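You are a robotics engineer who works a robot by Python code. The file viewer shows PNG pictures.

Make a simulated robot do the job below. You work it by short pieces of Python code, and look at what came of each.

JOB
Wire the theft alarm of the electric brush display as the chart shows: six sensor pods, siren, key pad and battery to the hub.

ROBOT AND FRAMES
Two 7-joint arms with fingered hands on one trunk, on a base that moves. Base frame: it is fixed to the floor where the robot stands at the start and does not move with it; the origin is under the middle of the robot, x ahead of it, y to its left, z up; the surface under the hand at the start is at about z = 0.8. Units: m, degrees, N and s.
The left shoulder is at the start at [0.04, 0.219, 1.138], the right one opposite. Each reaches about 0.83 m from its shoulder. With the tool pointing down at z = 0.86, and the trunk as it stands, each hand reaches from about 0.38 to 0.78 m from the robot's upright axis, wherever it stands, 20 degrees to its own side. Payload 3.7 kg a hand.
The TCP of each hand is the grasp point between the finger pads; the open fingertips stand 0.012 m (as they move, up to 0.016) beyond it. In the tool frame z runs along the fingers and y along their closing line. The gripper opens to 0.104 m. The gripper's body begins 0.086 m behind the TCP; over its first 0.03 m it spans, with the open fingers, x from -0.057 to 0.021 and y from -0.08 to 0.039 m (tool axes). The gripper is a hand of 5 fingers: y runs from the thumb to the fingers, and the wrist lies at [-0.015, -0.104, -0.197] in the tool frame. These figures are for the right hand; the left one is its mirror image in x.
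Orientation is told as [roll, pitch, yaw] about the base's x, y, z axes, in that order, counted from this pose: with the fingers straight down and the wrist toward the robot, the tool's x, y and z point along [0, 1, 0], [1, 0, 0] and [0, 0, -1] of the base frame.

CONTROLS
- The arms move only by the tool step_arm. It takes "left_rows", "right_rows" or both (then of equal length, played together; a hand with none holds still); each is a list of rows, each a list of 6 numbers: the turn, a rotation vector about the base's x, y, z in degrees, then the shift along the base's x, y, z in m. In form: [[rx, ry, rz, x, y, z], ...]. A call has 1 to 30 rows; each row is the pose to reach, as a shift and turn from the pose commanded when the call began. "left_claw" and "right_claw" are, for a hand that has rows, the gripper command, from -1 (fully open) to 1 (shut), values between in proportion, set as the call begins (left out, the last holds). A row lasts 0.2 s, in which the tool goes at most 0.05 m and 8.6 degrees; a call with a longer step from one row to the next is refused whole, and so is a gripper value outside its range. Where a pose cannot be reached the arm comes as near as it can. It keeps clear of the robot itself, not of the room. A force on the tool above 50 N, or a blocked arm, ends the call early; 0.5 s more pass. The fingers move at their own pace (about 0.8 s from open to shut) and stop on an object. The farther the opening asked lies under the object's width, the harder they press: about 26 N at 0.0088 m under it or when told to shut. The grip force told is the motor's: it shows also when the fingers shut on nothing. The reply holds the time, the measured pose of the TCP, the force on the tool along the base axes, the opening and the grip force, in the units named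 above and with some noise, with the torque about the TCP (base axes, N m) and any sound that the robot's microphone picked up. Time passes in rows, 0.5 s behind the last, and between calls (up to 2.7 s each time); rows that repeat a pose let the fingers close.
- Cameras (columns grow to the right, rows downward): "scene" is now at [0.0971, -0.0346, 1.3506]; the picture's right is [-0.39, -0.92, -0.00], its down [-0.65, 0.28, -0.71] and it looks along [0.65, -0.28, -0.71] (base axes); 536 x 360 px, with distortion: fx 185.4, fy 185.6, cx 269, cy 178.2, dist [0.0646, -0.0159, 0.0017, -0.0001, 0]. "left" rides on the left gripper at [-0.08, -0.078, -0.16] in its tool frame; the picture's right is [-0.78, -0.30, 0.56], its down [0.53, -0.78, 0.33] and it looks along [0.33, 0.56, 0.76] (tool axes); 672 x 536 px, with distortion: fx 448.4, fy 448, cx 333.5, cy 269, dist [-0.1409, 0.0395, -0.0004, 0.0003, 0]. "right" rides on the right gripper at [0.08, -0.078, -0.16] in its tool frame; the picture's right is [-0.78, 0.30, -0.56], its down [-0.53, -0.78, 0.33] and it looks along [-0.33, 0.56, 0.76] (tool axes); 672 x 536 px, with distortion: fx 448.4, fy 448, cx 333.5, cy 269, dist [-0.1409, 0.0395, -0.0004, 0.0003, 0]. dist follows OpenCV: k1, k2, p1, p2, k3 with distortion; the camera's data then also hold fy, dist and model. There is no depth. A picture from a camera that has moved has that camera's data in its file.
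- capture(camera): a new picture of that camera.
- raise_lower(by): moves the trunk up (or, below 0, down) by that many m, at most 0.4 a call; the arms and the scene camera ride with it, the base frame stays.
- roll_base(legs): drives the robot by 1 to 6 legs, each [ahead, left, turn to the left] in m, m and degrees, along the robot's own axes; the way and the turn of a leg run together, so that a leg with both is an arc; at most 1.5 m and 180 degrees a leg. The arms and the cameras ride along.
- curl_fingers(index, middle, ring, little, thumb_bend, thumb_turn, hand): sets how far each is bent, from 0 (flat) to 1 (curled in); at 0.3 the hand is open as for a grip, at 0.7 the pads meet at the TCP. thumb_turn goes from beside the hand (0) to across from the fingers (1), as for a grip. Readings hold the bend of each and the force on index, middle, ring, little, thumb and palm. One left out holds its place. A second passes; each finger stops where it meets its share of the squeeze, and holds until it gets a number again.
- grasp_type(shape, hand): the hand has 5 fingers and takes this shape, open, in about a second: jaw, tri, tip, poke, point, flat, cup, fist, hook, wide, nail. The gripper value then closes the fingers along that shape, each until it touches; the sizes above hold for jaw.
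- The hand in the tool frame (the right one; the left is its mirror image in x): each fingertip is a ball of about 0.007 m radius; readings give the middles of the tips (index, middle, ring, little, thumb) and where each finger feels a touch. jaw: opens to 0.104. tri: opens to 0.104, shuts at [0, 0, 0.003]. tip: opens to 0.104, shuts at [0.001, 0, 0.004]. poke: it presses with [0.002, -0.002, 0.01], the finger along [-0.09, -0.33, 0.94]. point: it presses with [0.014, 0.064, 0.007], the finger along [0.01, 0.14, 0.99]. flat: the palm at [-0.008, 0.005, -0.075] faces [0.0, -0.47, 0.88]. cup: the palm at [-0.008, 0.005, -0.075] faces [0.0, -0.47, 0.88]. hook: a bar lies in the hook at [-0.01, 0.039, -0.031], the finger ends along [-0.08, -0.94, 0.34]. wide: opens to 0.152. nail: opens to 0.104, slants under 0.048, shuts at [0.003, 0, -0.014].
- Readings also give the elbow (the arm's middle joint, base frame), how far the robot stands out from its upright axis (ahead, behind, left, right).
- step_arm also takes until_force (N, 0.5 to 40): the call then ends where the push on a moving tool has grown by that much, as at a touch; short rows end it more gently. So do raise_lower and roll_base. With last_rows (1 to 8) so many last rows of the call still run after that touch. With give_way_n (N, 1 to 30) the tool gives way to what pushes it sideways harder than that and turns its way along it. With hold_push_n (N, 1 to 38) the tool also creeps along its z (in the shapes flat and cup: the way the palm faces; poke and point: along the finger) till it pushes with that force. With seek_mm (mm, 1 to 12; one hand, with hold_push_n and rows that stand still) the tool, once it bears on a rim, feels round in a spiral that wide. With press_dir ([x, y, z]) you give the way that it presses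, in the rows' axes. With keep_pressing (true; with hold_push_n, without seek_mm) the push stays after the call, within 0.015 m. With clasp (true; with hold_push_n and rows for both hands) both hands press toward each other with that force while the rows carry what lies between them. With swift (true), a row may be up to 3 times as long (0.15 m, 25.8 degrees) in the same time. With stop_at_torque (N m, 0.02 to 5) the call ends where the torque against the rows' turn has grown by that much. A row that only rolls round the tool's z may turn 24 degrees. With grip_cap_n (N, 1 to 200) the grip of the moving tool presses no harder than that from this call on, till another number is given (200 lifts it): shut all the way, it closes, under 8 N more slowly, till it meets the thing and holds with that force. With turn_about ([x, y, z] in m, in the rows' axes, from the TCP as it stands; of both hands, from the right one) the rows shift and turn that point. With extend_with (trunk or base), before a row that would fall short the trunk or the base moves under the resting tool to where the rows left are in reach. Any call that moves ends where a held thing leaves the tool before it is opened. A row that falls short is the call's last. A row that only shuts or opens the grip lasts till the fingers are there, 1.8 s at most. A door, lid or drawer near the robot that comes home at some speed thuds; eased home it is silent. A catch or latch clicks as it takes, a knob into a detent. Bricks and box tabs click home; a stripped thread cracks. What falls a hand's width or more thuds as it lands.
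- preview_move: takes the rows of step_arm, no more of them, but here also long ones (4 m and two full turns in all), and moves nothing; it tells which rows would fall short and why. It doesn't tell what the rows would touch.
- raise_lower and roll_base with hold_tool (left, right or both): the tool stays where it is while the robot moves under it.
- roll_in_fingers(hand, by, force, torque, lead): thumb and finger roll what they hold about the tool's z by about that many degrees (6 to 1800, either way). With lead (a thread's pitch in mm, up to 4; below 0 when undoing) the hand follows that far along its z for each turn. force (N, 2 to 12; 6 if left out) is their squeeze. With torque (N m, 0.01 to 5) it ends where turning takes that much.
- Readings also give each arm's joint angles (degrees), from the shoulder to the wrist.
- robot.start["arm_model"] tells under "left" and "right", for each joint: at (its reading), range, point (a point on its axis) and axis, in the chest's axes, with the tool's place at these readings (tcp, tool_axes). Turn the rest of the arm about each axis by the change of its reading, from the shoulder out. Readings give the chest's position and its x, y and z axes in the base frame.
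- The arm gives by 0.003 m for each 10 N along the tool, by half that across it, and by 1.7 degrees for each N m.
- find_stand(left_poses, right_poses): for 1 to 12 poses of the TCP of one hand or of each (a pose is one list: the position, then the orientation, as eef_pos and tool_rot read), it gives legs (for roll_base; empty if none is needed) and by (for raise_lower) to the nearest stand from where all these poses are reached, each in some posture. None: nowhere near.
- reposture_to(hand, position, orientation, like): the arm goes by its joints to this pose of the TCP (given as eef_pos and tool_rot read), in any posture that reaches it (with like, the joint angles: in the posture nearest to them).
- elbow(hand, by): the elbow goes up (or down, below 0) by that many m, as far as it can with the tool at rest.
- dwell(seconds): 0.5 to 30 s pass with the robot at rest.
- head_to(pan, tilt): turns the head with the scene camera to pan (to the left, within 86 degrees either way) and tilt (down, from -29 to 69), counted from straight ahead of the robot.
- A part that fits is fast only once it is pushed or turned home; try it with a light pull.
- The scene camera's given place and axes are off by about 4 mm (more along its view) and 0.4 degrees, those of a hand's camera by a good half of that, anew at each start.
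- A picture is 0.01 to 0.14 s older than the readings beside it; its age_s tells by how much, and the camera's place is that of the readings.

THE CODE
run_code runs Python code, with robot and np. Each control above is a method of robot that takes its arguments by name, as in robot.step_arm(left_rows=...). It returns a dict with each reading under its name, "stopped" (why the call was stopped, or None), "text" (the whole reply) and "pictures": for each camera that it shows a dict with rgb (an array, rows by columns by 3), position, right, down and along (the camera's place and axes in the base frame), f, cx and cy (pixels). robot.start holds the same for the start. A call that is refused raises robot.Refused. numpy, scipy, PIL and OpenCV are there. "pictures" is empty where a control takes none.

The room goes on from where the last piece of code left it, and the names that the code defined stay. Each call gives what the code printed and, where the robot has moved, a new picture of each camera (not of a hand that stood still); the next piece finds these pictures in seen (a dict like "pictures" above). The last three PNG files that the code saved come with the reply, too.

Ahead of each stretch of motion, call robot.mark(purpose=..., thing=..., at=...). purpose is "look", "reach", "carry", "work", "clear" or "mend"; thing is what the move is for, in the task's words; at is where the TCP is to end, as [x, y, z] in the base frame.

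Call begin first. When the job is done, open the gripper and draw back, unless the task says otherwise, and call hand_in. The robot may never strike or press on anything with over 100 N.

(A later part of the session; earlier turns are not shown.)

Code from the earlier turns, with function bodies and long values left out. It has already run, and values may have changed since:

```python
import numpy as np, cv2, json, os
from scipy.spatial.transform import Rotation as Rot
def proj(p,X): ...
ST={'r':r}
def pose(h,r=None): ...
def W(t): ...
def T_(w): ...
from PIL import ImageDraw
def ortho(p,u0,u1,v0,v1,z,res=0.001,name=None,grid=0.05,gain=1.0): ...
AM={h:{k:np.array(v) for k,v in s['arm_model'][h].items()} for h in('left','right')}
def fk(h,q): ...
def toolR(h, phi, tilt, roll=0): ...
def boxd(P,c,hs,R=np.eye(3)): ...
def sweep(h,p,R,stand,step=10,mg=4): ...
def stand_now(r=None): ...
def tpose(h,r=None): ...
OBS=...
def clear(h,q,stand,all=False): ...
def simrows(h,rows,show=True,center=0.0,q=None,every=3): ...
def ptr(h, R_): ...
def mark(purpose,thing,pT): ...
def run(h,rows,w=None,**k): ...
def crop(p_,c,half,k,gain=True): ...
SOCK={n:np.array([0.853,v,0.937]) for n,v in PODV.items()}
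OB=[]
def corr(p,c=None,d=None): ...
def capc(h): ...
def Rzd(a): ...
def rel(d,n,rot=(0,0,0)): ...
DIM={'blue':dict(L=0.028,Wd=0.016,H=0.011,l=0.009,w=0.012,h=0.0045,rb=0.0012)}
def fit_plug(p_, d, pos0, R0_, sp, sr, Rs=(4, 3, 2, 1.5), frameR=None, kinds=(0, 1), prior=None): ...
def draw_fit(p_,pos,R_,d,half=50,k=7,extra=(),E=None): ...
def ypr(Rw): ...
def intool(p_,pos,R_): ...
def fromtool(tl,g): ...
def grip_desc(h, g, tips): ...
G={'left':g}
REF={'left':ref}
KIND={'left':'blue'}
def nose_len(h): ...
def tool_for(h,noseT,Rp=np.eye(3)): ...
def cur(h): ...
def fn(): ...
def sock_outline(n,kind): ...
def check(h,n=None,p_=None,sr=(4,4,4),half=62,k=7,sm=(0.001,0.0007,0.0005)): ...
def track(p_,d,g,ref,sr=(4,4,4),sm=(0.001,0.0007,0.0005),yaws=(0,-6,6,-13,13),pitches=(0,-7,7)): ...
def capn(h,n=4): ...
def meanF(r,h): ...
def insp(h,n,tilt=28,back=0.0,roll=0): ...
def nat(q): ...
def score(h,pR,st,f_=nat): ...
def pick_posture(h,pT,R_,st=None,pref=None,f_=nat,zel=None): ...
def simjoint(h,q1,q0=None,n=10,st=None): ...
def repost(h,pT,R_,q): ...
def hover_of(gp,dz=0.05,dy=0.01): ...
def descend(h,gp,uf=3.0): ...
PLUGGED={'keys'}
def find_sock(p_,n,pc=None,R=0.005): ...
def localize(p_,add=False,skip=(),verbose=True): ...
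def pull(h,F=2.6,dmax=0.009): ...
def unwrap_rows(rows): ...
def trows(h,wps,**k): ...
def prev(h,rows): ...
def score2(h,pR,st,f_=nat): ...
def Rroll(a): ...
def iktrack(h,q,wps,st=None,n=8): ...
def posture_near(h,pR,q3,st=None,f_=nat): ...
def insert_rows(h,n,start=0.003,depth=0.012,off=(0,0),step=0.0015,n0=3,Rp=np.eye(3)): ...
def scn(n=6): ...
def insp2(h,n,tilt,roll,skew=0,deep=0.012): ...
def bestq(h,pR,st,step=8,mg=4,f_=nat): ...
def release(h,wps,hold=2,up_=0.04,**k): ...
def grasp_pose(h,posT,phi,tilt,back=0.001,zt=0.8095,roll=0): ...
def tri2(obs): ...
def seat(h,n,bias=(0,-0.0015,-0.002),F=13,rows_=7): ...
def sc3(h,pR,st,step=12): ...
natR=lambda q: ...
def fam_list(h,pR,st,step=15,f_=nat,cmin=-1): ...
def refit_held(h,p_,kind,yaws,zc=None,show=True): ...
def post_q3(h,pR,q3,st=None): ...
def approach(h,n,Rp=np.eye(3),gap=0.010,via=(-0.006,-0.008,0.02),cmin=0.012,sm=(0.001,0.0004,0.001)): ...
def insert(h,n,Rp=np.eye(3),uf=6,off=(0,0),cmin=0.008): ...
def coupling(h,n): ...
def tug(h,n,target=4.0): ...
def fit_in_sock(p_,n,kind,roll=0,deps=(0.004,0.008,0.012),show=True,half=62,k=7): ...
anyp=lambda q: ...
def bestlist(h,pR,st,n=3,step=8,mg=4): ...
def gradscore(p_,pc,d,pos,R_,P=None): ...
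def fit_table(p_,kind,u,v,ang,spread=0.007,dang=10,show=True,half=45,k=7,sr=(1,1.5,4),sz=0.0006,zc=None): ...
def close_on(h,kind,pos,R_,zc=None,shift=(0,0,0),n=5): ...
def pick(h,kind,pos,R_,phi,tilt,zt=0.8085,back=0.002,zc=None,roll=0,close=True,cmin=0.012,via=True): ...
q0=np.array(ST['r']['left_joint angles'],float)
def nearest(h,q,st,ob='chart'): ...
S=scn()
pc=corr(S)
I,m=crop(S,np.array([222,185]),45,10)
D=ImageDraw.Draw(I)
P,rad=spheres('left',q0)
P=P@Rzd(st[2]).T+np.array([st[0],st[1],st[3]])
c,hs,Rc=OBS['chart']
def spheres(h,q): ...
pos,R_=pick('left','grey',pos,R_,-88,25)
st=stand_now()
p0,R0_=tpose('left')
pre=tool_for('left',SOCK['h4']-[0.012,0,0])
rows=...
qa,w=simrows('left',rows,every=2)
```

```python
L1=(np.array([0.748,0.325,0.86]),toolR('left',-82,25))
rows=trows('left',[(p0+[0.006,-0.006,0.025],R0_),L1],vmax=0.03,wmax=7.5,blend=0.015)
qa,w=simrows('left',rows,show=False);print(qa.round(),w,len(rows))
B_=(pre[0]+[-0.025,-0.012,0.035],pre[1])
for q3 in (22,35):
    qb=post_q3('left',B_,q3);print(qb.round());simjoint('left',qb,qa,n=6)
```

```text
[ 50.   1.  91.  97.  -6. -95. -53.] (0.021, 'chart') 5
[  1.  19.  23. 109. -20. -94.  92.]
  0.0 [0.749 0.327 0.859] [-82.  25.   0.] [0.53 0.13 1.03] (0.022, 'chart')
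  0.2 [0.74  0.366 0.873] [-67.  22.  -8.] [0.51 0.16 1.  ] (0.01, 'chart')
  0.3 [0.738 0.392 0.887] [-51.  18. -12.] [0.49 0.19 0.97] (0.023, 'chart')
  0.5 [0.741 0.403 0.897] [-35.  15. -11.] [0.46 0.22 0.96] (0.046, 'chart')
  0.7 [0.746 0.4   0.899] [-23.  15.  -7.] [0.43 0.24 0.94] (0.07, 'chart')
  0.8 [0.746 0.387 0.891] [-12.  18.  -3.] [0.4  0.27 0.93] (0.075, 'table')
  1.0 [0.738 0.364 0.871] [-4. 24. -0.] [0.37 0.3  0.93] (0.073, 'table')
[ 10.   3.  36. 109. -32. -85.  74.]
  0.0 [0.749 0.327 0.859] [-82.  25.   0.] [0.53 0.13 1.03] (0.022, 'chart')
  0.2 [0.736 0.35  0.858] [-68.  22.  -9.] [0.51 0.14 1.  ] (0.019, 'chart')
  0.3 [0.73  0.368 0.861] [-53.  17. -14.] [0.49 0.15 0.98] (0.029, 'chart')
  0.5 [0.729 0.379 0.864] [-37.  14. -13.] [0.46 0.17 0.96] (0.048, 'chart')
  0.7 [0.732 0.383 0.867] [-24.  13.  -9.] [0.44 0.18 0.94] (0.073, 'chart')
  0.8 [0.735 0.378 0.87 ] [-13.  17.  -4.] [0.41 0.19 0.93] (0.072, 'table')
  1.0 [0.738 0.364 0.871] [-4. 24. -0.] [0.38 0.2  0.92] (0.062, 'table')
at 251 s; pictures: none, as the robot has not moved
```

```python
L1=(np.array([0.755,0.305,0.86]),toolR('left',-80,25))
rows=trows('left',[(p0+[0.006,-0.008,0.025],R0_),L1],vmax=0.03,wmax=7.5,blend=0.015)
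qa,w=simrows('left',rows,show=False);qb=post_q3('left',B_,24)
def jointclear(h,q0,q1,n=16):
    st=stand_now();w=(1,'');zmin=9
    for t in np.linspace(0,1,n+1):
        q=q0+(q1-q0)*t;w=min(w,clear(h,q,st));zmin=min(zmin,fk(h,q)[0][2]+st[3])
    return w,round(zmin,3)
jc=jointclear('left',qa,qb);print(w,jc)
if min(w[0],jc[0][0])>0.018:
    mark('carry','grey lead plug to HUB 4',pre[0])
    r=run('left',rows)
    if not r['stopped']:r=repost('left',*B_,qb)
    Lh=localize(capn('left'),add=True);check('left','h4',Lh,sm=(0.001,0.0004,0.001),k=5)
```

```text
(0.027, 'chart') ((0.024, 'chart'), np.float64(0.859))
 t 252.7 stop: None | left [0.8106, 0.0937, 0.8607] [-25.0, -0.3, -5.5] F [0.6, 0.1, -0.3] M [-0.01, -0.02, -0.01] w 0.0114 gf 25.9 ff [24.0, 0.1, 0.0, 0.0, 24.0, 0.0] q [50.3, -2.8, 90.4, 98.8, -6.4, -92.5, -49.9]
   > left_touch: [[-0.0007, 0.0092, 0.0032], -, -, -, [0.0004, -0.0069, 0.0017]]
   > left joints allow a turn about the tool's z of: [130.0, -190.0]
 T [0.7555 0.3082 0.8607] ptr [-79.9  25.    0.3] elb [0.521 0.112 1.028] {'chart': 0.036}
 t 256.2 stop: None | left [0.8082, 0.1536, 0.871] [-24.3, 0.3, 70.2] F [1.1, -0.1, -0.8] M [0.01, 0.01, -0.01] w 0.0114 gf 26.3 ff [23.5, 0.0, 0.1, 0.0, 23.6, 0.0] q [2.0, 17.0, 24.5, 108.7, -20.9, -92.7, 89.5]
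   > left_touch: [[-0.0012, 0.0089, 0.0022], -, -, -, [-0.0002, -0.0073, 0.002]]
 T [0.7371 0.3653 0.871 ] ptr [-4.2 24.3 -0.3] elb [0.366 0.289 0.93 ] {}
loc [ 0.9 -0.8 -1. ] [-0.05 -0.01 -0.04] {'yellow': 0.1, 'h3': 0.3, 'h4': 0.1, 'h5': 0.1, 'h6': 0.2}
fit 0.84 [0.1 0.2 0.4 1.6 1.1 0.5] ypr [-2.9  1.1  2.4] nose [0.7643 0.3634 0.8669] nose-sock mm [-37.2 -13.9  38.1] {'ypr': array([1.3, 4.7, 2.6]), 'index': array([ 2.5, 12.3,  1.3]), 'thumb': array([  0.5, -11.6,   3.7]), 'nose': array([24.3,  1. , -2.7])}
at 256 s; pictures: scene, left, v084.png
```

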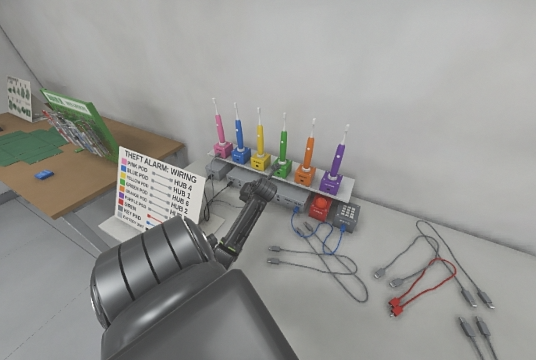

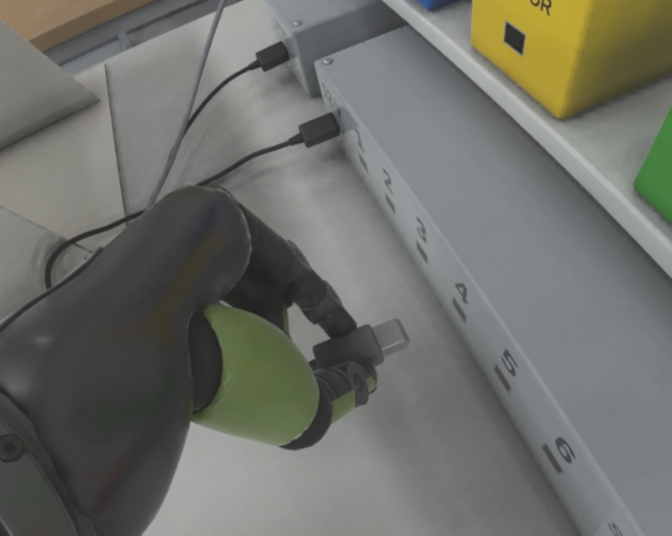

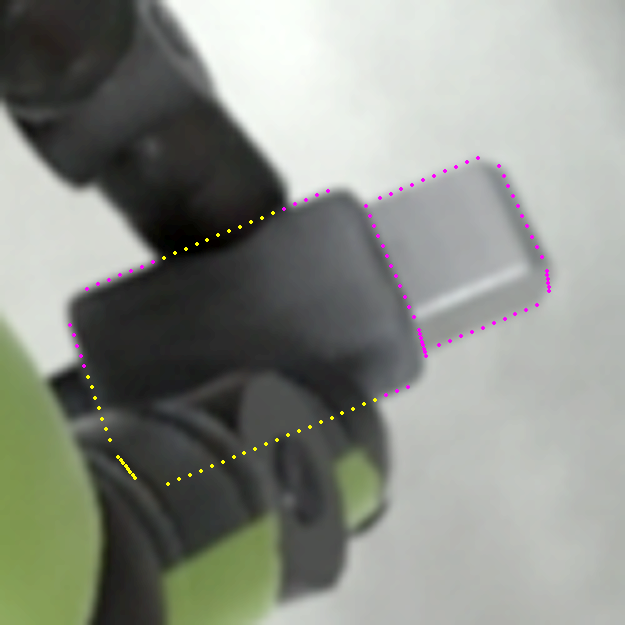

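```python
def check(h,n=None,p_=None,sr=(3,3,4),half=62,k=5,sm=(0.001,0.0004,0.001),show=True):
    p_=p_ or capc(h);d=DIM[KIND[h]]
    g,pos,R_,i=track(p_,d,G[h],REF[h],sr=sr,sm=sm);G[h]=g;nose=T_(pos+R_[:,0]*nose_len(h))
    gd=grip_desc(h,g,p_['tips']);ST['fit']=(i['score'],nose-SOCK[n] if n else None,ypr(R_))
    print('fit',round(i['score'],2),'ypr',ypr(R_).round(1),'nose-sock mm',((nose-SOCK[n])*1000).round(1) if n else nose,'in pinch',gd['ypr'],gd['index'],gd['thumb'])
    if show:draw_fit(p_,pos+0,R_,d,half,k,extra=sock_outline(n,KIND[h]) if n else ()).save(fn())
    ST['pic']=p_;return nose,R_
def brief(r,h):
    print(' t',r.get('time_s'),'stop:',(r['stopped'] or '')[:70],'| F',T_(r[h+'_force']).round(1),'w',r[h+'_gripper_width'],'ff',r[h+'_finger forces'],'q',[round(a) for a in r[h+'_joint angles']])
    known=('time_s','left_','right_','trunk travel','robot x','stands out','chest ','head pan','left joints allow','right joints allow','stopped in')
    for l in r['text'].split('\n'):
        if not l.startswith(known): print('   >',l)
Lh=approach('left','h4',via=None)
if Lh is not None and ST['fit'][0]>0.55 and np.abs(ST['fit'][1][1:]).max()<0.005:
    Lh=insert('left','h4',uf=7)
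```

```text
sim [  7.  18.  25.  96. -21. -87.  93.] (0.039, 'row') end [ 11.  19.  24.  91. -21. -86.  93.] {'row': 0.016, 'br_green': 0.049}
 t 257.6 stop:  | F [-0.  -1.   1.2] w 0.0114 ff [23.6, 0.1, 0.1, 0.0, 23.5, 0.0] q [7, 18, 25, 96, -20, -87, 93]
 T [0.767  0.3754 0.8305] ptr [-1.2 23.2 -2.9] elb [0.39  0.286 0.936] {'row': 0.038}
loc [ 0.2 -0.7 -2.6] [-0.05  0.01 -0.02] {'h4': 1.8, 'h5': 2.2, 'h6': 0.2}
fit 0.7 ypr [-2.6  7.2 -0.6] nose-sock mm [-7.6 -1.5 -3. ] in pinch [-1.8 11.8  2.5] [ 2.5 11.7  2.8] [  2.  -12.3   5.2]
sim [ 17.  21.  21.  85. -23. -93.  92.] (0.008, 'row')
 t 259.9 stop: stopped in row 9 (left hand): the force on the tool changed by as much | F [-2.8 -0.9 -0.1] w 0.0114 ff [24.0, 0.1, 0.1, 0.0, 23.7, 0.0] q [14, 20, 22, 89, -23, -95, 91]
 T [0.7752 0.3764 0.8383] ptr [ 1.9 16.  -1.6] elb [0.426 0.276 0.945] {'row': 0.023, 'pod_green': 0.043, 'br_green': 0.034}
F [-2.7663 -0.8762 -0.1   ] M [0.0069 0.0123 0.02  ]
no sockets seen
fit 0.7 ypr [ 1.  -3.9  1.2] nose-sock mm [-0.7 -0.   1.9] in pinch [-0.8  8.   2.9] [ 3.  12.   2.1] [  1.  -12.2   4.4]
at 260 s; pictures: scene, left, v085.png, v086.png
```

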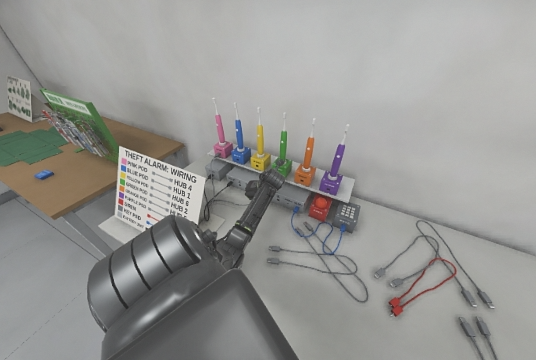

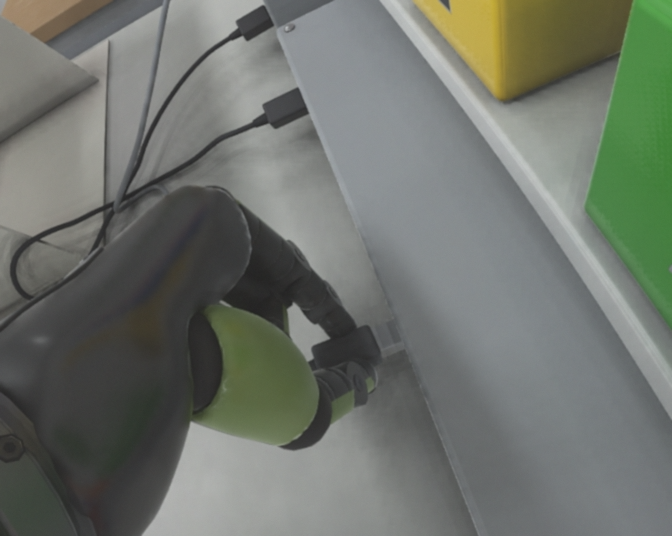

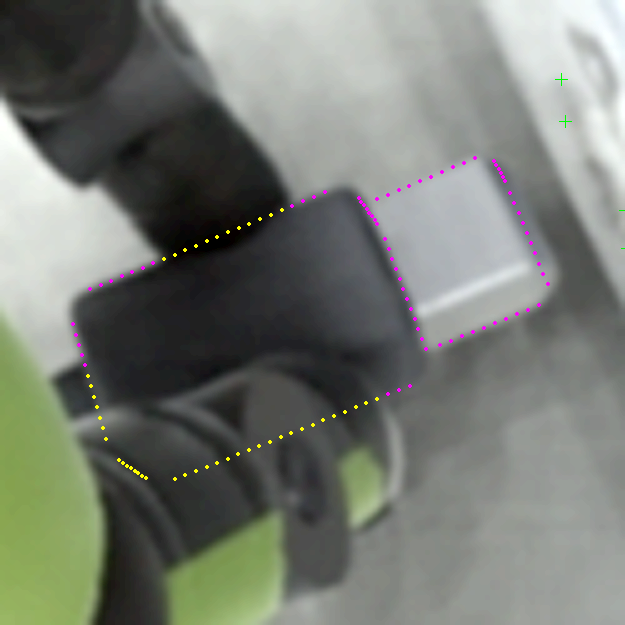

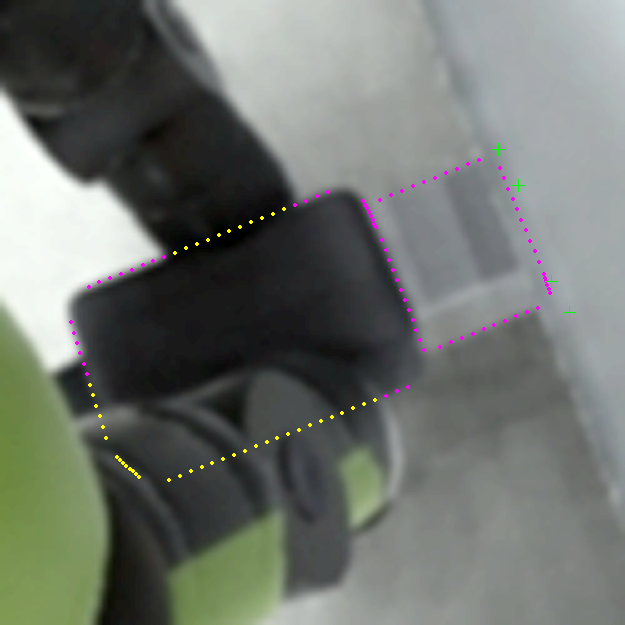

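```python
def track(p_,d,g,ref,sr=(1.2,2.5,4),sm=(0.001,0.0004,0.001),yaws=(0,-5,5,-10,10),pitches=(0,-4,4)):
    pos0,R0_=fromtool(p_['tool'],g);pp,RR=p_['tool'];mid=pp+RR@(p_['tips'][0]+p_['tips'][4])/2;pc=corr(p_)
    def pr(pos,R_):
        w=np.degrees(Rot.from_matrix(R0_.T@R_).as_rotvec());ro=np.degrees(np.arcsin(R_[:,2]@RR[:,1]))
        return np.r_[((mid-pos)@R_-ref)/np.array(sm),(w[1]/PSIG[0])*2,ro/0.6]
    out=[]
    for ya in yaws:
        for pi in pitches:
            R1=R0_@Rot.from_euler('ZY',[ya,pi],degrees=True).as_matrix()
            pos,R_,i=fit_plug(p_,d,mid-R1@ref,R1,(0.003,0.003,0.003),(4,8,6),Rs=(3,2,1.5),prior=pr);out.append((i['score']-0.006*(pr(pos,R_)**2).sum(),pos,R_,i))
    _,pos,R_,i=max(out,key=lambda a:a[0])
    return intool(p_,pos,R_),pos,R_,i
PSIG=[3.0]
pics=[]
for q,n,a in OB:
    if not any(q['rgb'] is p['rgb'] for p in pics):pics.append(q)
print([T_(p['position']).round(3).tolist() for p in pics[-3:]])
def setG(h,yaw,pitch,ref):
    R1=Rot.from_euler('ZY',[yaw,-pitch],degrees=True).as_matrix();Rg=toolR(h,0,28).T@R1;tips=np.array(ST['r'][h+'_fingertips']);G[h]=((tips[0]+tips[4])/2-Rg@np.array(ref),Rg)
for P_ in (pics[-2],pics[-1],Lh):
    setG('left',2,4,REF['left']);P_=dict(P_);check('left','h4',P_,k=5,show=P_['rgb'] is not pics[-2]['rgb'])
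```

```text
[[0.806, 0.579, 1.12], [0.738, 0.288, 1.051], [0.776, 0.308, 1.014]]
fit 0.82 ypr [-2.6  0.7  0. ] nose-sock mm [-38.2 -12.8  38.8] in pinch [1.5 4.3 0.1] [ 2.6 12.1  2. ] [  0.5 -11.8   3.5]
fit 0.68 ypr [ 0.3 -0.6 -2.9] nose-sock mm [-7.5  0.1 -2.6] in pinch [ 1.5  4.2 -0.1] [ 2.6 12.   2.5] [  0.5 -11.9   3.8]
fit 0.7 ypr [ 2.9 -8.4 -1.3] nose-sock mm [-0.9  0.8 -0.1] in pinch [1.2 3.6 0. ] [ 3.2 11.9  2.8] [  0.3 -12.4   3.8]
at 260 s; pictures: v087.png, v088.png
```

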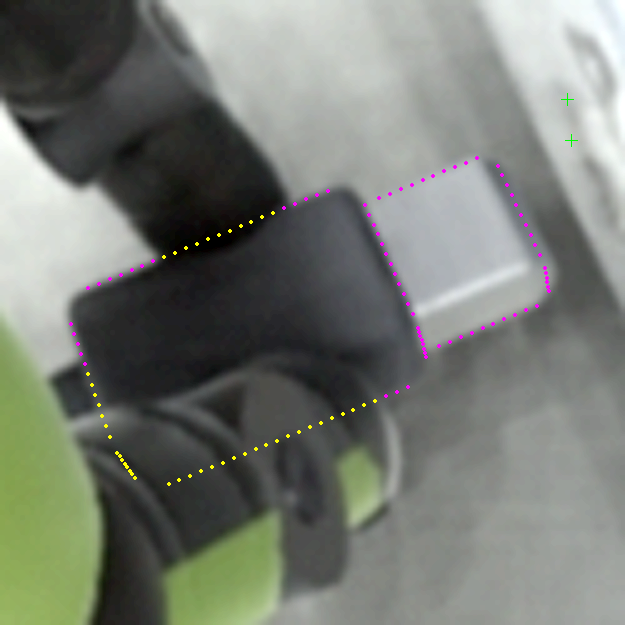

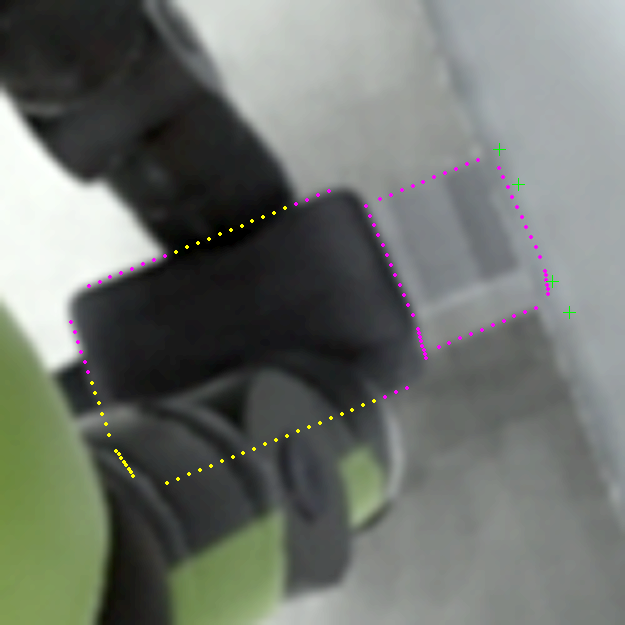

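```python
def avgpose(h,p_):
    # blend the picture's pose with the last reply's (independent noise)
    pr,Rr=pose(h);pp,RR=p_['tool'];q=dict(p_);q['tool']=((pp+pr)/2,RR);return q
setG('left',1.4,4.0,(0.0015,0,0.003));ST['pic']=avgpose('left',Lh)
rows=insert_rows('left','h4',start=0.003,depth=0.016,step=0.002)
q,w=simrows('left',rows,show=False);print(q.round(),w)
mark('mend','level the plug and push it into HUB 4',tool_for('left',SOCK['h4']+[0.012,0,0])[0])
r=run('left',rows,until_force=8)
Lh=localize(capn('left'),skip=('h4',));check('left','h4',Lh,sm=(0.002,0.0005,0.001))
```

```text
[ 10.  19.  22.  90. -23. -85.  95.] (0.014, 'row')
 t 262.7 stop: stopped in row 11 (left hand): the force on the tool changed by as muc | F [-3.4  0.6  1.5] w 0.0115 ff [25.1, 0.1, 0.0, 0.0, 25.2, 0.0] q [9, 18, 23, 93, -23, -85, 94]
 T [0.7824 0.3755 0.8357] ptr [-1.6 24.2 -0.3] elb [0.402 0.28  0.937] {'row': 0.023}
no sockets seen
fit 0.6 ypr [-3.1  1.2 -0.2] nose-sock mm [ 7.5 -1.   1.5] in pinch [-1.7  5.   0.2] [ 1.7 11.7  3.5] [  0.9 -12.2   3.6]
at 263 s; pictures: scene, left, v089.png
```

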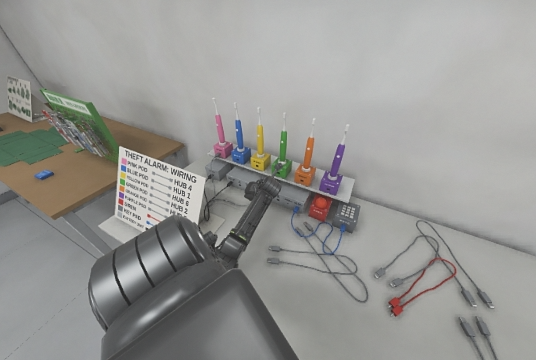

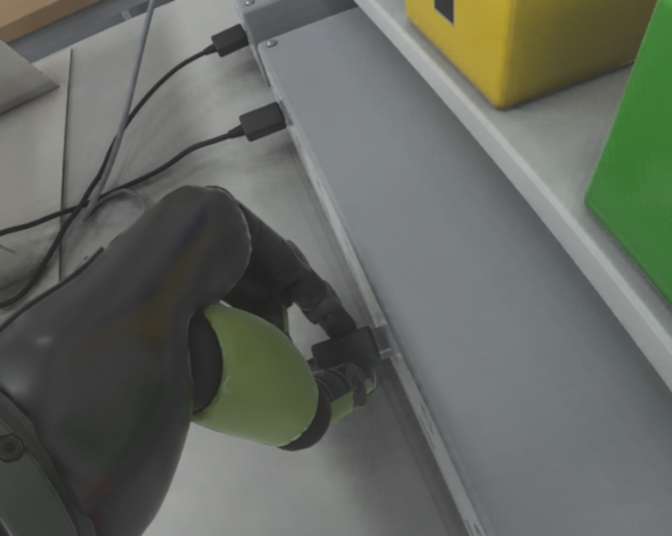

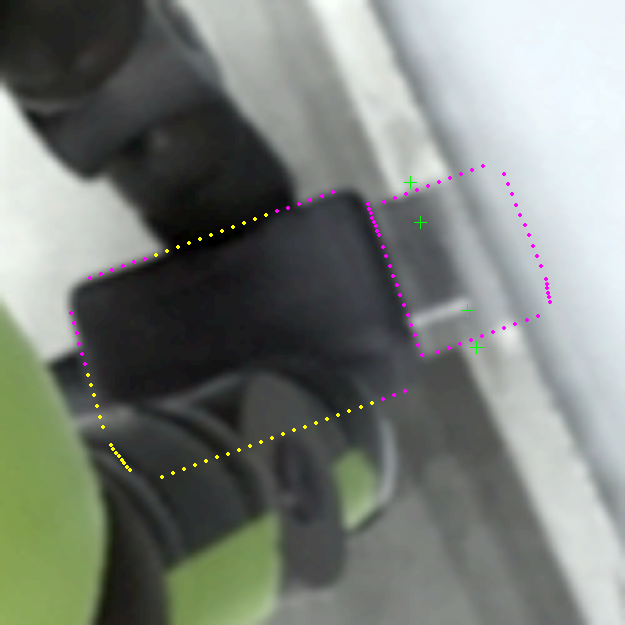

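```python
def seat2(h,n,F=16,rows_=7,extra=(0,0)):
    f0=-T_(ST['r'][h+'_force'])[0];c=coupling(h,n);dF=F-1.5-max(f0,0);y=ST['fit'][2]
    b=np.array([0,c[1]*dF+np.clip(np.radians(y[0])*0.02,-0.002,0.002)+extra[0],c[2]*dF*0.8+extra[1]]);print('bias',b.round(4))
    return seat(h,n,b,F,rows_)
r=seat2('left','h4')
Lh=localize(capn('left'),skip=('h4',));pos,R_=fit_in_sock(Lh,'h4','grey',0,k=5)
```

```text
bias [ 0.    -0.004 -0.002]
 t 264.4 stop:  | F [-10.2   2.4   4.4] w 0.0118 ff [26.7, 0.1, 0.0, 0.0, 24.3, 0.0] q [10, 18, 23, 91, -24, -85, 94]
   > heard: snap
 T [0.7883 0.3747 0.8359] ptr [-1.2 24.  -0.2] elb [0.41  0.279 0.939] {'row': 0.019}
meanF [-11.1101   2.9406   4.23  ] M [0.0289 0.0081 0.06  ]
no sockets seen
insock 0.87 ypr [-0.1  3.5  0.1] nose-sock [11.8  0.1  0.6] gap mm 0.2
at 264 s; pictures: scene, left, v090.png
```

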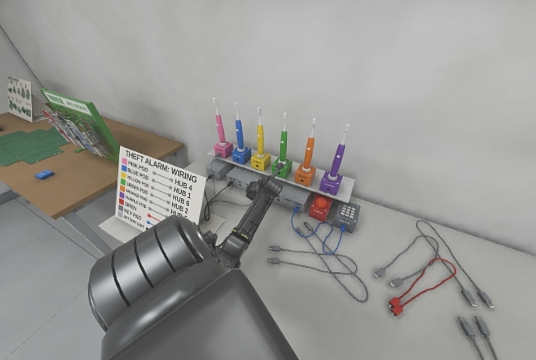

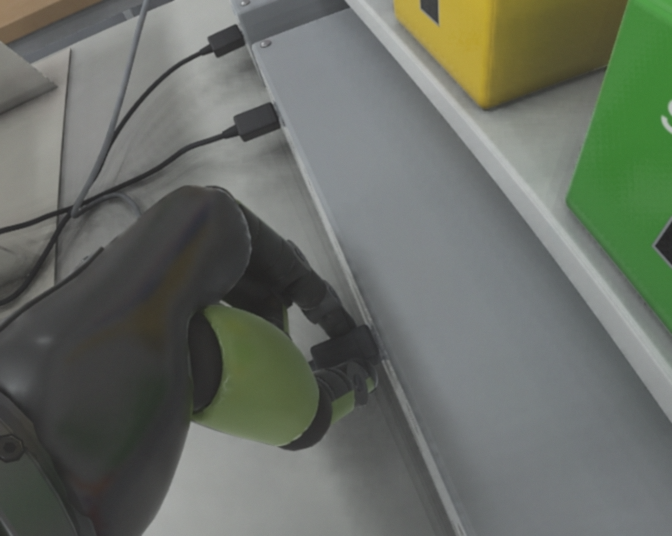

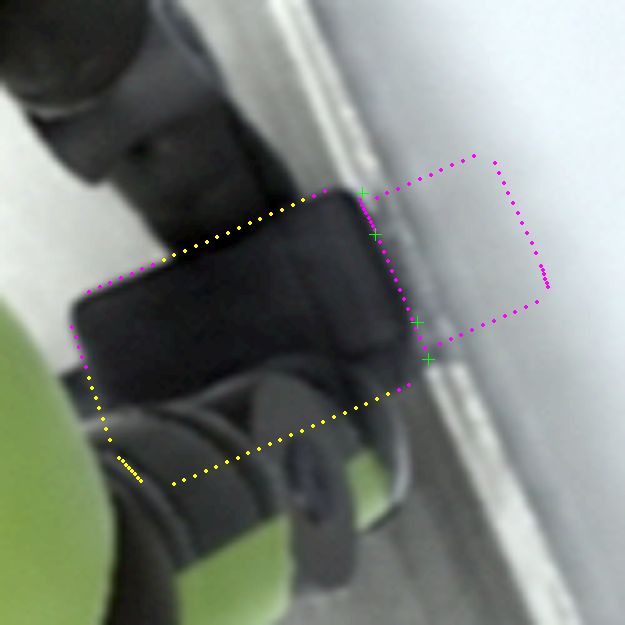

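```python
def coupling(h,n):
    st=stand_now();du,dv=SOCK[n][0]-0.02-st[0],SOCK[n][1]-st[1];sg=1 if h=='left' else -1
    return np.array([0.00047+0.00077*dv*dv,-(0.00077*du*dv+0.00007*sg),-0.0002])
r=tug('left','h4')
Lh=localize(capn('left'),skip=('h4',));pos,R_=fit_in_sock(Lh,'h4','grey',0,show=False)
S=scn();ortho(corr(S),0.38,1.0,-0.58,0.62,0.805,0.0009,fn())
```

```text
t 265.9 stop:  | F [ 0.3  1.9 -0.1] w 0.0118 ff [25.3, 0.0, 0.1, 0.0, 23.5, 0.0] q [10, 18, 23, 92, -24, -85, 94]
 T [0.786  0.3753 0.8362] ptr [-1.7 24.2 -0.3] elb [0.402 0.277 0.94 ] {'row': 0.019}
tug [-0.0082  0.0027  0.0023] F [0.069  1.6493 0.15  ] [ 0.2865  1.9488 -0.1   ] du -0.0022
no sockets seen
insock 0.81 ypr [-1.6  5.9  0.1] nose-sock [10.2 -1.4  1.6] gap mm 1.8
at 266 s; pictures: scene, v091.png
```

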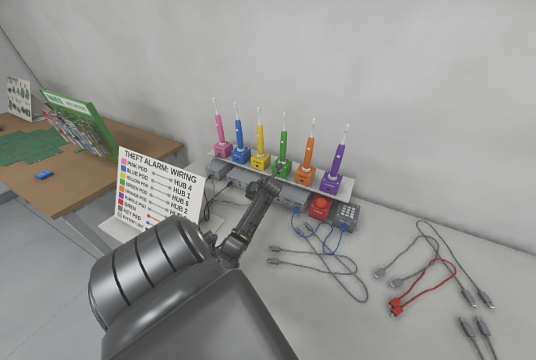

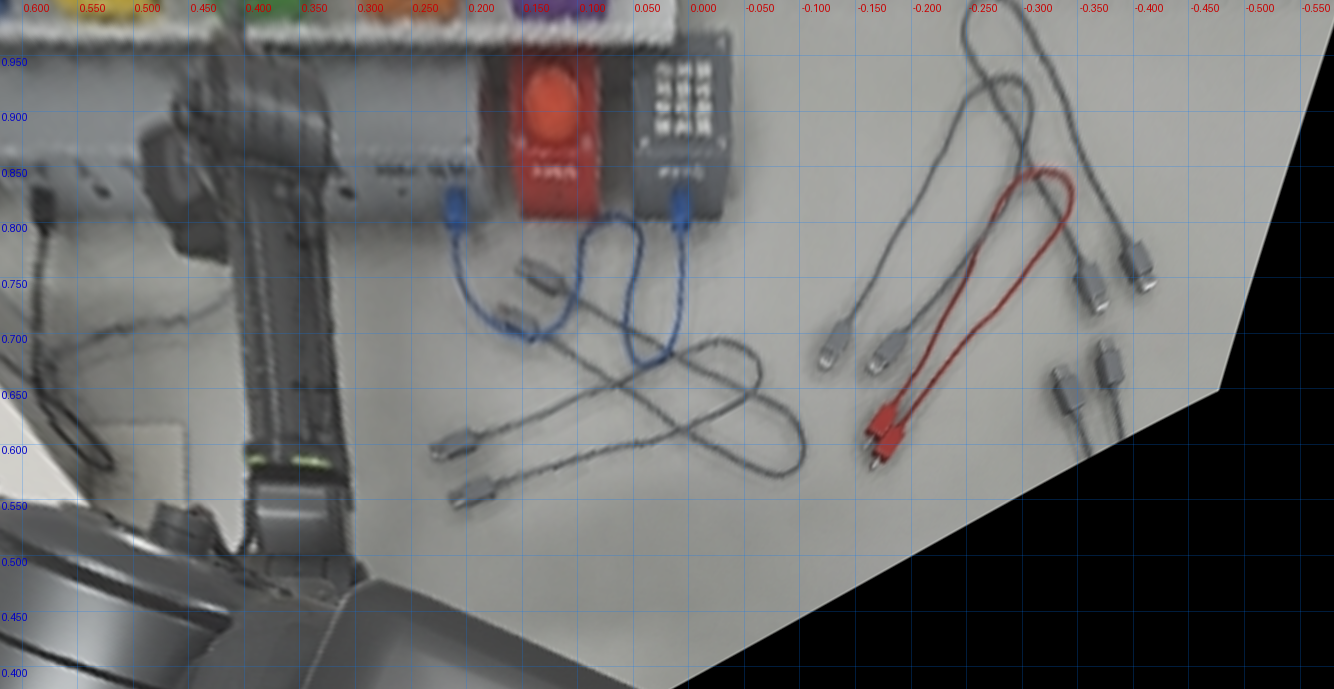

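```python
rows=rel((-0.0025,0.0008,0),2);rows+=[rows[-1]]*2
r=run('left',rows);print(meanF(r,'left'))
Lh=localize(capn('left'),skip=('h4',));pos,R_=fit_in_sock(Lh,'h4','grey',0,k=5)
```

```text
t 267.0 stop:  | F [4.  0.5 1.8] w 0.0116 ff [24.2, 0.0, 0.0, 0.0, 23.7, 0.0] q [9, 18, 23, 92, -23, -85, 94]
 T [0.7844 0.3748 0.8346] ptr [-1.7 24.2 -0.3] elb [0.399 0.279 0.938] {'row': 0.02}
[4.6349 0.505  1.76  ]
no sockets seen
insock 0.75 ypr [ 3.  -1.   0.5] nose-sock [11.6  1.2 -0.4] gap mm 0.4
at 267 s; pictures: scene, v092.png
```

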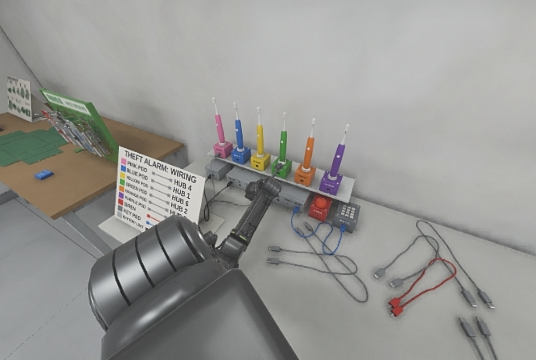

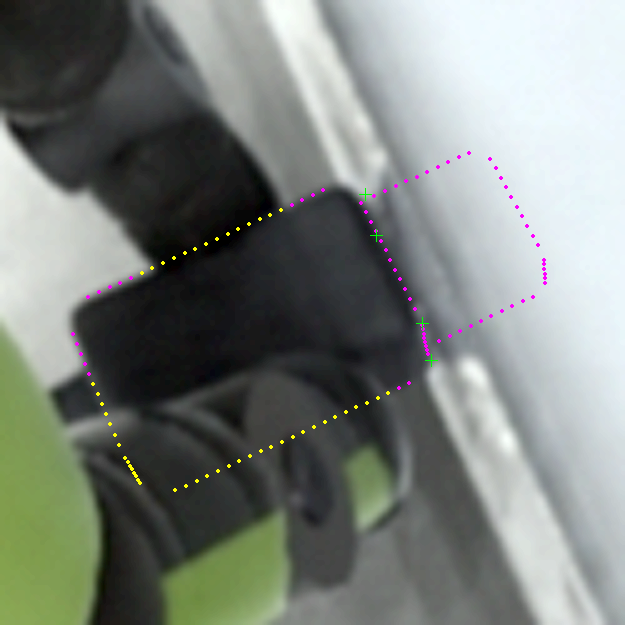

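```python
PLUGGED.add('h4')
print([l for l in ST['r']['text'].split('\n') if l.startswith(('stands','trunk','head'))])
PL={'G2a':(0.60,0.205,108),'G2b':(0.555,0.195,106),'G3a':(0.743,0.128,60),'G3b':(0.70,0.15,60),'G4a':(0.69,-0.133,145),'G4b':(0.685,-0.18,145),'Ra':(0.62,-0.173,150)}
socks=['h1','h2','h3','h5','h6','hs','siren','yellow','green','orange','purple']
print(' '*22,' '.join('%5s'%s[:5] for s in socks+list(PL)))
for st in [(0.18,v,hd,1.231) for v in (0.2,0.25,0.3,0.35) for hd in (30,45,60,75)]:
    row=[sc3('right',insp2('right',n,30 if n[0]!='h' and n!='siren' else 26,0),st,12)[0] for n in socks]+[sc3('right',grasp_pose('right',a[:2],a[2],30),st,12)[0] for a in PL.values()]
    print('%22s'%str(st[1:3]),' '.join('%5d'%a for a in row))
```

```text
['trunk travel left (down, up): [-0.468, 0.004]', 'stands out: [0.437, 0.292, 0.606, 0.602]', 'head pan, tilt: [51.9, 40.0]']
                          h1    h2    h3    h5    h6    hs siren yello green orang purpl   G2a   G2b   G3a   G3b   G4a   G4b    Ra
             (0.2, 30)   -99   -99   -99    12    11    12    17   -99    11    11    17    23    16    33    27    37    28    32
             (0.2, 45)   -99   -99    12    13    13    13    20    14    12    14    20    17    12    26    20    26    26    18
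             (0.2, 60)   -99     4     7    14    14    16    20     6    15    17    24    16     2    22    16    24   -99    22
             (0.2, 75)     3     9    14    18    18    18    28    16    17    26    28     5     6    23    17   -99   -99   -99
            (0.25, 30)   -99   -99   -99    11    12    13    19   -99    11    14    19    23    16    32    25    27   -99    26
            (0.25, 45)   -99     6     7    13    13    15    21     5    12    16    23    19    14    26    20    24   -99    22
            (0.25, 60)     1     6    11    15    16    16    22     6    13    19    27    16     2    23    18   -99   -99   -99
            (0.25, 75)    10    13    16    18    18    21    28    15    21    28    28     5    10    27    14   -99   -99   -99
             (0.3, 30)   -99   -99     9    12    13    16    21    10    10    17    21    24    18    33    25   -99   -99   -99
             (0.3, 45)    -4     3     5    14    15    18    23     1    13    19    25    21    14    28    21   -99   -99   -99
             (0.3, 60)     7    12    13    16    16    20    24     6    13    23    28    11     3    28    21   -99   -99   -99
             (0.3, 75)    13    16    18    17    21    28    29    17    26    28    28    20    16    19    26   -99   -99   -99
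            (0.35, 30)   -17     5     6    13    16    18    26     4    13    19    23    27    21    35    27   -99   -99   -99
            (0.35, 45)     2     6     9    15    18    21    28     1    16    23    28    24    17    30    24   -99   -99   -99
            (0.35, 60)    12    14    15    16    20    20    28     6    14    26    28    14     6    31    26   -99   -99   -99
            (0.35, 75)    16    18    18    23    29    29    29    20    28    27    28    25    19    21    18   -99   -99   -99
at 267 s; pictures: none, as the robot has not moved
```

```python
natR=lambda q:q[5]<10 and -50<q[0]<140
for st in [(0.18,v,hd,1.231) for v in (0.3,0.35,0.4) for hd in (70,80,90)]:
    row=[sc3('right',insp2('right',n,t,0),st,10)[0] for n,t in(('blue',32),('h1',28),('h3',28))]+[sc3('right',grasp_pose('right',PL[k][:2],PL[k][2],30),st,10)[0] for k in('G2a','G2b','G3a','G3b')]
    print(st[1:3],row)
st=(0.18,0.35,78,1.231)
for nm,pR in [('blue',insp2('right','blue',32,0)),('h1',insp2('right','h1',28,0)),('h3',insp2('right','h3',28,0))]+[(k,grasp_pose('right',PL[k][:2],PL[k][2],30)) for k in('G2a','G2b','G3a')]:
    print(nm);fam_list('right',pR,st,20,anyp,0.008)
```

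```text
(0.3, 70) [12, 15, 19, 7, 13, 31, 16]
(0.3, 80) [18, 17, 20, 21, 16, 23, 28]
(0.3, 90) [29, 18, 26, 19, 19, 32, 28]
(0.35, 70) [10, 17, 20, 23, 18, 23, 18]
(0.35, 80) [20, 20, 20, 19, 20, 32, 28]
(0.35, 90) [30, 19, 30, 23, 19, 31, 28]
(0.4, 70) [11, 20, 20, 27, 20, 24, 19]
(0.4, 80) [22, 21, 27, 22, 23, 35, 28]
(0.4, 90) [32, 29, 31, 19, 17, 30, 28]
blue
     [  83   -7  106   89 -131  -49  120] [0.45 0.65 1.19] 0.028
     [  72   76  -92   89   60 -111 -167] [0.72 0.37 1.2 ] -
     [  96   -2  122   89 -157  -40  137] [0.47 0.65 1.25] -
     [ 111   69 -145   89   76  -97 -162] [0.71 0.4  1.26] -
     [ -57  124   10   89   89  -83 -160] [0.69 0.45 1.31] -
     [ -56  137   -5   89  104  -69 -161] [0.66 0.5  1.34] -
h1
     [  30   72  -60   93   54 -106 -160] [0.7  0.35 1.14] -
     [  76   72 -118   93   69  -93 -153] [0.71 0.39 1.2 ] -
h3
     [ -21   75  -12  104   48 -105 -161] [0.7  0.27 1.14] -
     [  58   85 -103  104   60  -91 -152] [0.72 0.31 1.2 ] -
G2a
     [  -8   -8  132  105   60 -109  -44] [0.36 0.29 0.92] -
     [-21 -17 116 105  73 -94 -38] [0.3  0.24 0.95] -
     [-53 -21  79 105  96 -62 -34] [0.26 0.13 1.05] -
     [  -8   75 -132  105  -65 -104 -140] [0.69 0.25 1.14] -
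     [ 108  104  123  105  -77  -89 -146] [0.68 0.2  1.19] -
G2b
     [ -33   72 -106  107  -69 -104 -148] [0.67 0.21 1.14] -
     [ 147  108   74  107  -69 -104 -148] [0.67 0.21 1.14] -
     [ 102  112  129  107  -81  -88 -152] [0.66 0.16 1.19] -
G3a
     [  1   5 135 102  35 -82 -15] [0.44 0.32 0.92] -
     [-11  -4 122 102  44 -71  -3] [0.38 0.28 0.92] -
     [-25 -10 107 102  51 -59   9] [0.34 0.22 0.95] -
     [-40 -12  90 102  56 -46  21] [0.31 0.16 0.99] -
     [-55 -10  74 102  57 -33  35] [0.31 0.1  1.05] -
     [ -44   85  -86  102  -37  -80 -105] [0.7  0.24 1.2 ] -
     [ 136   95   94  102  -37  -80 -105] [0.7  0.24 1.2 ] -
at 267 s; pictures: none, as the robot has not moved
```

```python
st=stand_now()
for k in('G2a','G2b'):
  for sk in (0,12):
    pR=grasp_pose('left',PL[k][:2],PL[k][2]+sk,28);print(k,sk);fam_list('left',pR,st,15,lambda q:True,0.008)
print('h1');fam_list('left',insp2('left','h1',26,0),st,15,anyp,0.01)
print('blue');fam_list('left',insp2('left','blue',32,0),st,15,anyp,0.01)
```

```text
G2a 0
     [  50   47  -74   76   95 -106 -101] [0.55 0.34 1.09] 0.046
     [ 50  47 -74  76 -85 106  79] [0.55 0.34 1.09] 0.046
     [  63   48  -96   76  106  -97 -103] [0.57 0.33 1.13] -
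     [ 63  48 -96  76 -74  97  77] [0.57 0.33 1.13] -
     [ 75 -20 117  76  64  89   2] [0.53 0.01 1.15] -
     [  76   46 -117   76  117  -88 -106] [0.59 0.31 1.16] -
     [  76   46 -117   76  -63   88   74] [0.59 0.31 1.16] -
     [ 83 -15 132  76  51  81   7] [0.55 0.02 1.18] -
     [  85   40 -136   76  130  -80 -112] [0.61 0.29 1.2 ] -
     [  85   40 -136   76  -50   80   68] [0.61 0.29 1.2 ] -
     [  89   -9  145   76 -142  -74 -166] [0.57 0.05 1.21] -
     [ 89  -9 145  76  38  74  14] [0.57 0.05 1.21] -
G2a 12
     [  37   45  -50   73   88 -112  -95] [0.52 0.34 1.05] 0.042
     [ 37  45 -50  73 -92 112  85] [0.52 0.34 1.05] 0.042
     [ 58 -19  88  73  91 111   5] [0.5  0.02 1.07] -
     [  48   49  -71   73   99 -103  -95] [0.55 0.35 1.09] 0.036
     [ 48  49 -71  73 -81 103  85] [0.55 0.35 1.09] 0.036
     [ 67 -19 103  73  79 102   6] [0.52 0.02 1.11] -
     [ 61  51 -93  73 111 -94 -98] [0.57 0.35 1.13] -
     [ 61  51 -93  73 -69  94  82] [0.57 0.35 1.13] -
     [ 76 -16 118  73  68  93   8] [0.54 0.03 1.15] -
     [  74   48 -116   73  123  -86 -102] [0.59 0.33 1.16] -
     [  74   48 -116   73  -57   86   78] [0.59 0.33 1.16] -
     [  83  -11  132   73 -124  -85 -167] [0.57 0.04 1.18] -
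     [ 83 -11 132  73  56  85  13] [0.57 0.04 1.18] -
     [  84   44 -135   73  135  -78 -108] [0.6  0.3  1.19] -
     [  84   44 -135   73  -45   78   72] [0.6  0.3  1.19] -
     [  89   -4  145   73 -137  -78 -161] [0.58 0.07 1.21] -
     [ 89  -4 145  73  43  78  19] [0.58 0.07 1.21] -
G2b 0
     [  36   47  -57   87   86 -112  -94] [0.52 0.35 1.05] 0.037
     [ 36  47 -57  87 -94 112  86] [0.52 0.35 1.05] 0.037
     [  50   50  -79   87   97 -101  -94] [0.55 0.35 1.09] 0.035
     [ 50  50 -79  87 -83 101  86] [0.55 0.35 1.09] 0.035
     [  65   50 -102   87  107  -91  -96] [0.57 0.34 1.14] -
     [  65   50 -102   87  -73   91   84] [0.57 0.34 1.14] -
     [  79   46 -124   87  118  -81 -101] [0.59 0.32 1.18] -
     [  79   46 -124   87  -62   81   79] [0.59 0.32 1.18] -
     [  89   39 -142   87  130  -72 -107] [0.61 0.28 1.21] -
     [  89   39 -142   87  -50   72   73] [0.61 0.28 1.21] -
     [ 90 -17 144  87  44  68   8] [0.55 0.01 1.22] -
G2b 12
     [  33   49  -53   86   91 -108  -88] [0.51 0.36 1.05] 0.028
     [ 33  49 -53  86 -89 108  92] [0.51 0.36 1.05] 0.028
     [ 47  53 -75  86 101 -98 -89] [0.54 0.37 1.09] 0.024
     [ 47  53 -75  86 -79  98  91] [0.54 0.37 1.09] 0.024
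     [  64   53 -100   86  112  -87  -92] [0.56 0.36 1.14] 0.047
     [  64   53 -100   86  -68   87   88] [0.56 0.36 1.14] 0.047
     [  78   50 -123   86  123  -78  -97] [0.59 0.34 1.18] -
     [  78   50 -123   86  -57   78   83] [0.59 0.34 1.18] -
     [ 83 -19 131  86  61  81   6] [0.54 0.01 1.18] -
     [  89   43 -142   86  135  -70 -104] [0.6  0.3  1.21] -
     [  89   43 -142   86  -45   70   76] [0.6  0.3  1.21] -
     [  90  -12  144   86 -131  -72 -167] [0.56 0.03 1.21] -
     [ 90 -12 144  86  49  72  13] [0.56 0.03 1.21] -
h1
     [ 15  19  46  82 -24 -69  75] [0.43 0.28 0.95] -
     [ 22  13  56  82 -31 -64  66] [0.45 0.24 0.95] -
     [  8  26  37  82 -16 -72  86] [0.41 0.32 0.95] 0.035
     [ 31   8  66  82 -37 -59  56] [0.48 0.2  0.97] -
     [  2  34  28  82  -8 -75  96] [0.4  0.37 0.97] 0.013
     [ 40   5  77  82 -43 -52  46] [0.51 0.17 0.99] -
     [ 49   4  88  82 -47 -45  37] [0.53 0.15 1.03] -
     [ 59   4  99  82 -51 -37  27] [0.56 0.14 1.06] -
     [ 68   7 109  82 -52 -29  15] [0.58 0.14 1.11] -
     [ 76  11 120  82 -49 -21   0] [0.6  0.16 1.15] -
     [ 84  16 130  82 -36 -14 -25] [0.61 0.18 1.19] -
     [ 92  23 139  82  -1 -10 -72] [0.62 0.21 1.22] -
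blue
     [ 22  32  42  78 -16 -74  75] [0.48 0.33 0.99] 0.019
     [ 30  26  50  78 -25 -71  66] [0.5  0.29 0.99] 0.039
     [ 38  20  59  78 -33 -66  57] [0.52 0.25 1.01] -
     [ 46  16  68  78 -40 -60  48] [0.55 0.22 1.03] -
     [ 55  14  78  78 -47 -53  39] [0.57 0.19 1.06] -
     [ 64  13  88  78 -53 -46  31] [0.59 0.18 1.1 ] -
     [ 74  13  98  78 -58 -38  23] [0.6  0.17 1.14] -
     [  4  82 -19  78  35 -64 134] [0.45 0.49 1.18] 0.026
     [ 83  15 107  78 -62 -29  14] [0.61 0.18 1.19] -
     [ 100   86 -126   78   42  -58  142] [0.46 0.48 1.23] 0.046
     [ 92  18 117  78 -64 -20   4] [0.62 0.2  1.23] -
     [-46 102   8  78  49 -51 151] [0.48 0.47 1.26] -
     [100  23 126  78 -59 -12 -13] [0.62 0.22 1.27] -
     [-45 111  -5  78  55 -43 159] [0.5  0.44 1.3 ] -
     [107  29 135  78 -16  -5 -68] [0.61 0.26 1.3 ] -
     [-48 120 -14  78  60 -35 167] [0.53 0.41 1.32] -
     [ 115   36  143   78   54   -9 -150] [0.59 0.29 1.32] -
     [ 115   36  143   78 -126    9   30] [0.59 0.29 1.32] -
at 267 s; pictures: none, as the robot has not moved
```

```python
def sc4(h,pR,st,step=10,f_=anyp):
    b=(-99,None)
    for q in sweep(h,*pR,st,step,mg=0):
        if not f_(q):continue
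        c=clear(h,q,st,True);mm=np.minimum(q-AM[h]['range'][:,0],AM[h]['range'][:,1]-q);mm[1]-=15
        s_=min(mm.min(),c.get('chart',0.05)*1000,(min([v for k,v in c.items() if k!='chart'],default=0.05)+0.012)*1000)
        if s_>b[0]:b=(s_,q)
    return round(b[0]),b[1]
PL.update({'G5':(0.742,-0.36,-155),'G6':(0.65,-0.34,27)})
socks=['h1','h2','h5','hs','siren','blue','orange','purple']
print(' '*16,' '.join('%5s'%s[:5] for s in socks+list(PL)))
for st in [stand_now()]+[(0.18,v,hd,1.231) for v in (0.0,-0.08,-0.16,-0.24) for hd in (-20,-40,-60)]:
    row=[sc4('left',insp2('left',n,32 if n[0]!='h' and n!='siren' else 27,0),st)[0] for n in socks]+[sc4('left',grasp_pose('left',a[:2],a[2],29),st)[0] for a in PL.values()]
    print('%16s'%str(np.round(st[1:3],2)),' '.join('%5d'%a for a in row))
```

```text
h1    h2    h5    hs siren  blue orang purpl   G2a   G2b   G3a   G3b   G4a   G4b    Ra    G5    G6
 [  0.02 -23.9 ]    30    30    25    18    11    32    16     8    26    27    17    19   -99   -99   -99   -99   -99
     [  0. -20.]    30    30    28    20    13    32    15     9    25    25    17    19   -99   -99   -99   -99   -99
     [  0. -40.]    30    30    28    21    13    32    18    12    29    34    20    22    18   -99    38   -99   -99
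     [  0. -60.]    30    30    26    26    13    32    26    15    36    36    26    25    36    36    45    48   -99
 [ -0.08 -20.  ]    30    30    30    27    16    32    20    13    23    23    18    19   -99   -99    17   -99   -99
 [ -0.08 -40.  ]    30    30    30    26    16    32    22    16    30    34    20    23    31    30    40    34   -99
 [ -0.08 -60.  ]    30    30    30    26    22    29    31    22    33    31    30    36    36    37    45    48    16
 [ -0.16 -20.  ]    30    30    30    30    22    21    27    18    20    26    18    19   -99   -99    32   -99   -99
 [ -0.16 -40.  ]    30    30    30    30    23    26    28    20    29    22    23    23    31    32    40    48     6
 [ -0.16 -60.  ]    17    30    30    29    26   -99    31    30    23    28    28    33    33    36    45    48    18
 [ -0.24 -20.  ]   -99    20    30    30    29   -99    31    24    23    23    12    18    16   -99    35    26    -6
 [ -0.24 -40.  ]   -99    21    30    30    29   -99    31    25    25    36    21    22    29    31    40    48    19
 [ -0.24 -60.  ]   -99   -99    30    30    26   -99    31    30    18    21    31    29    32    33    26    48    21
at 267 s; pictures: none, as the robot has not moved
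```

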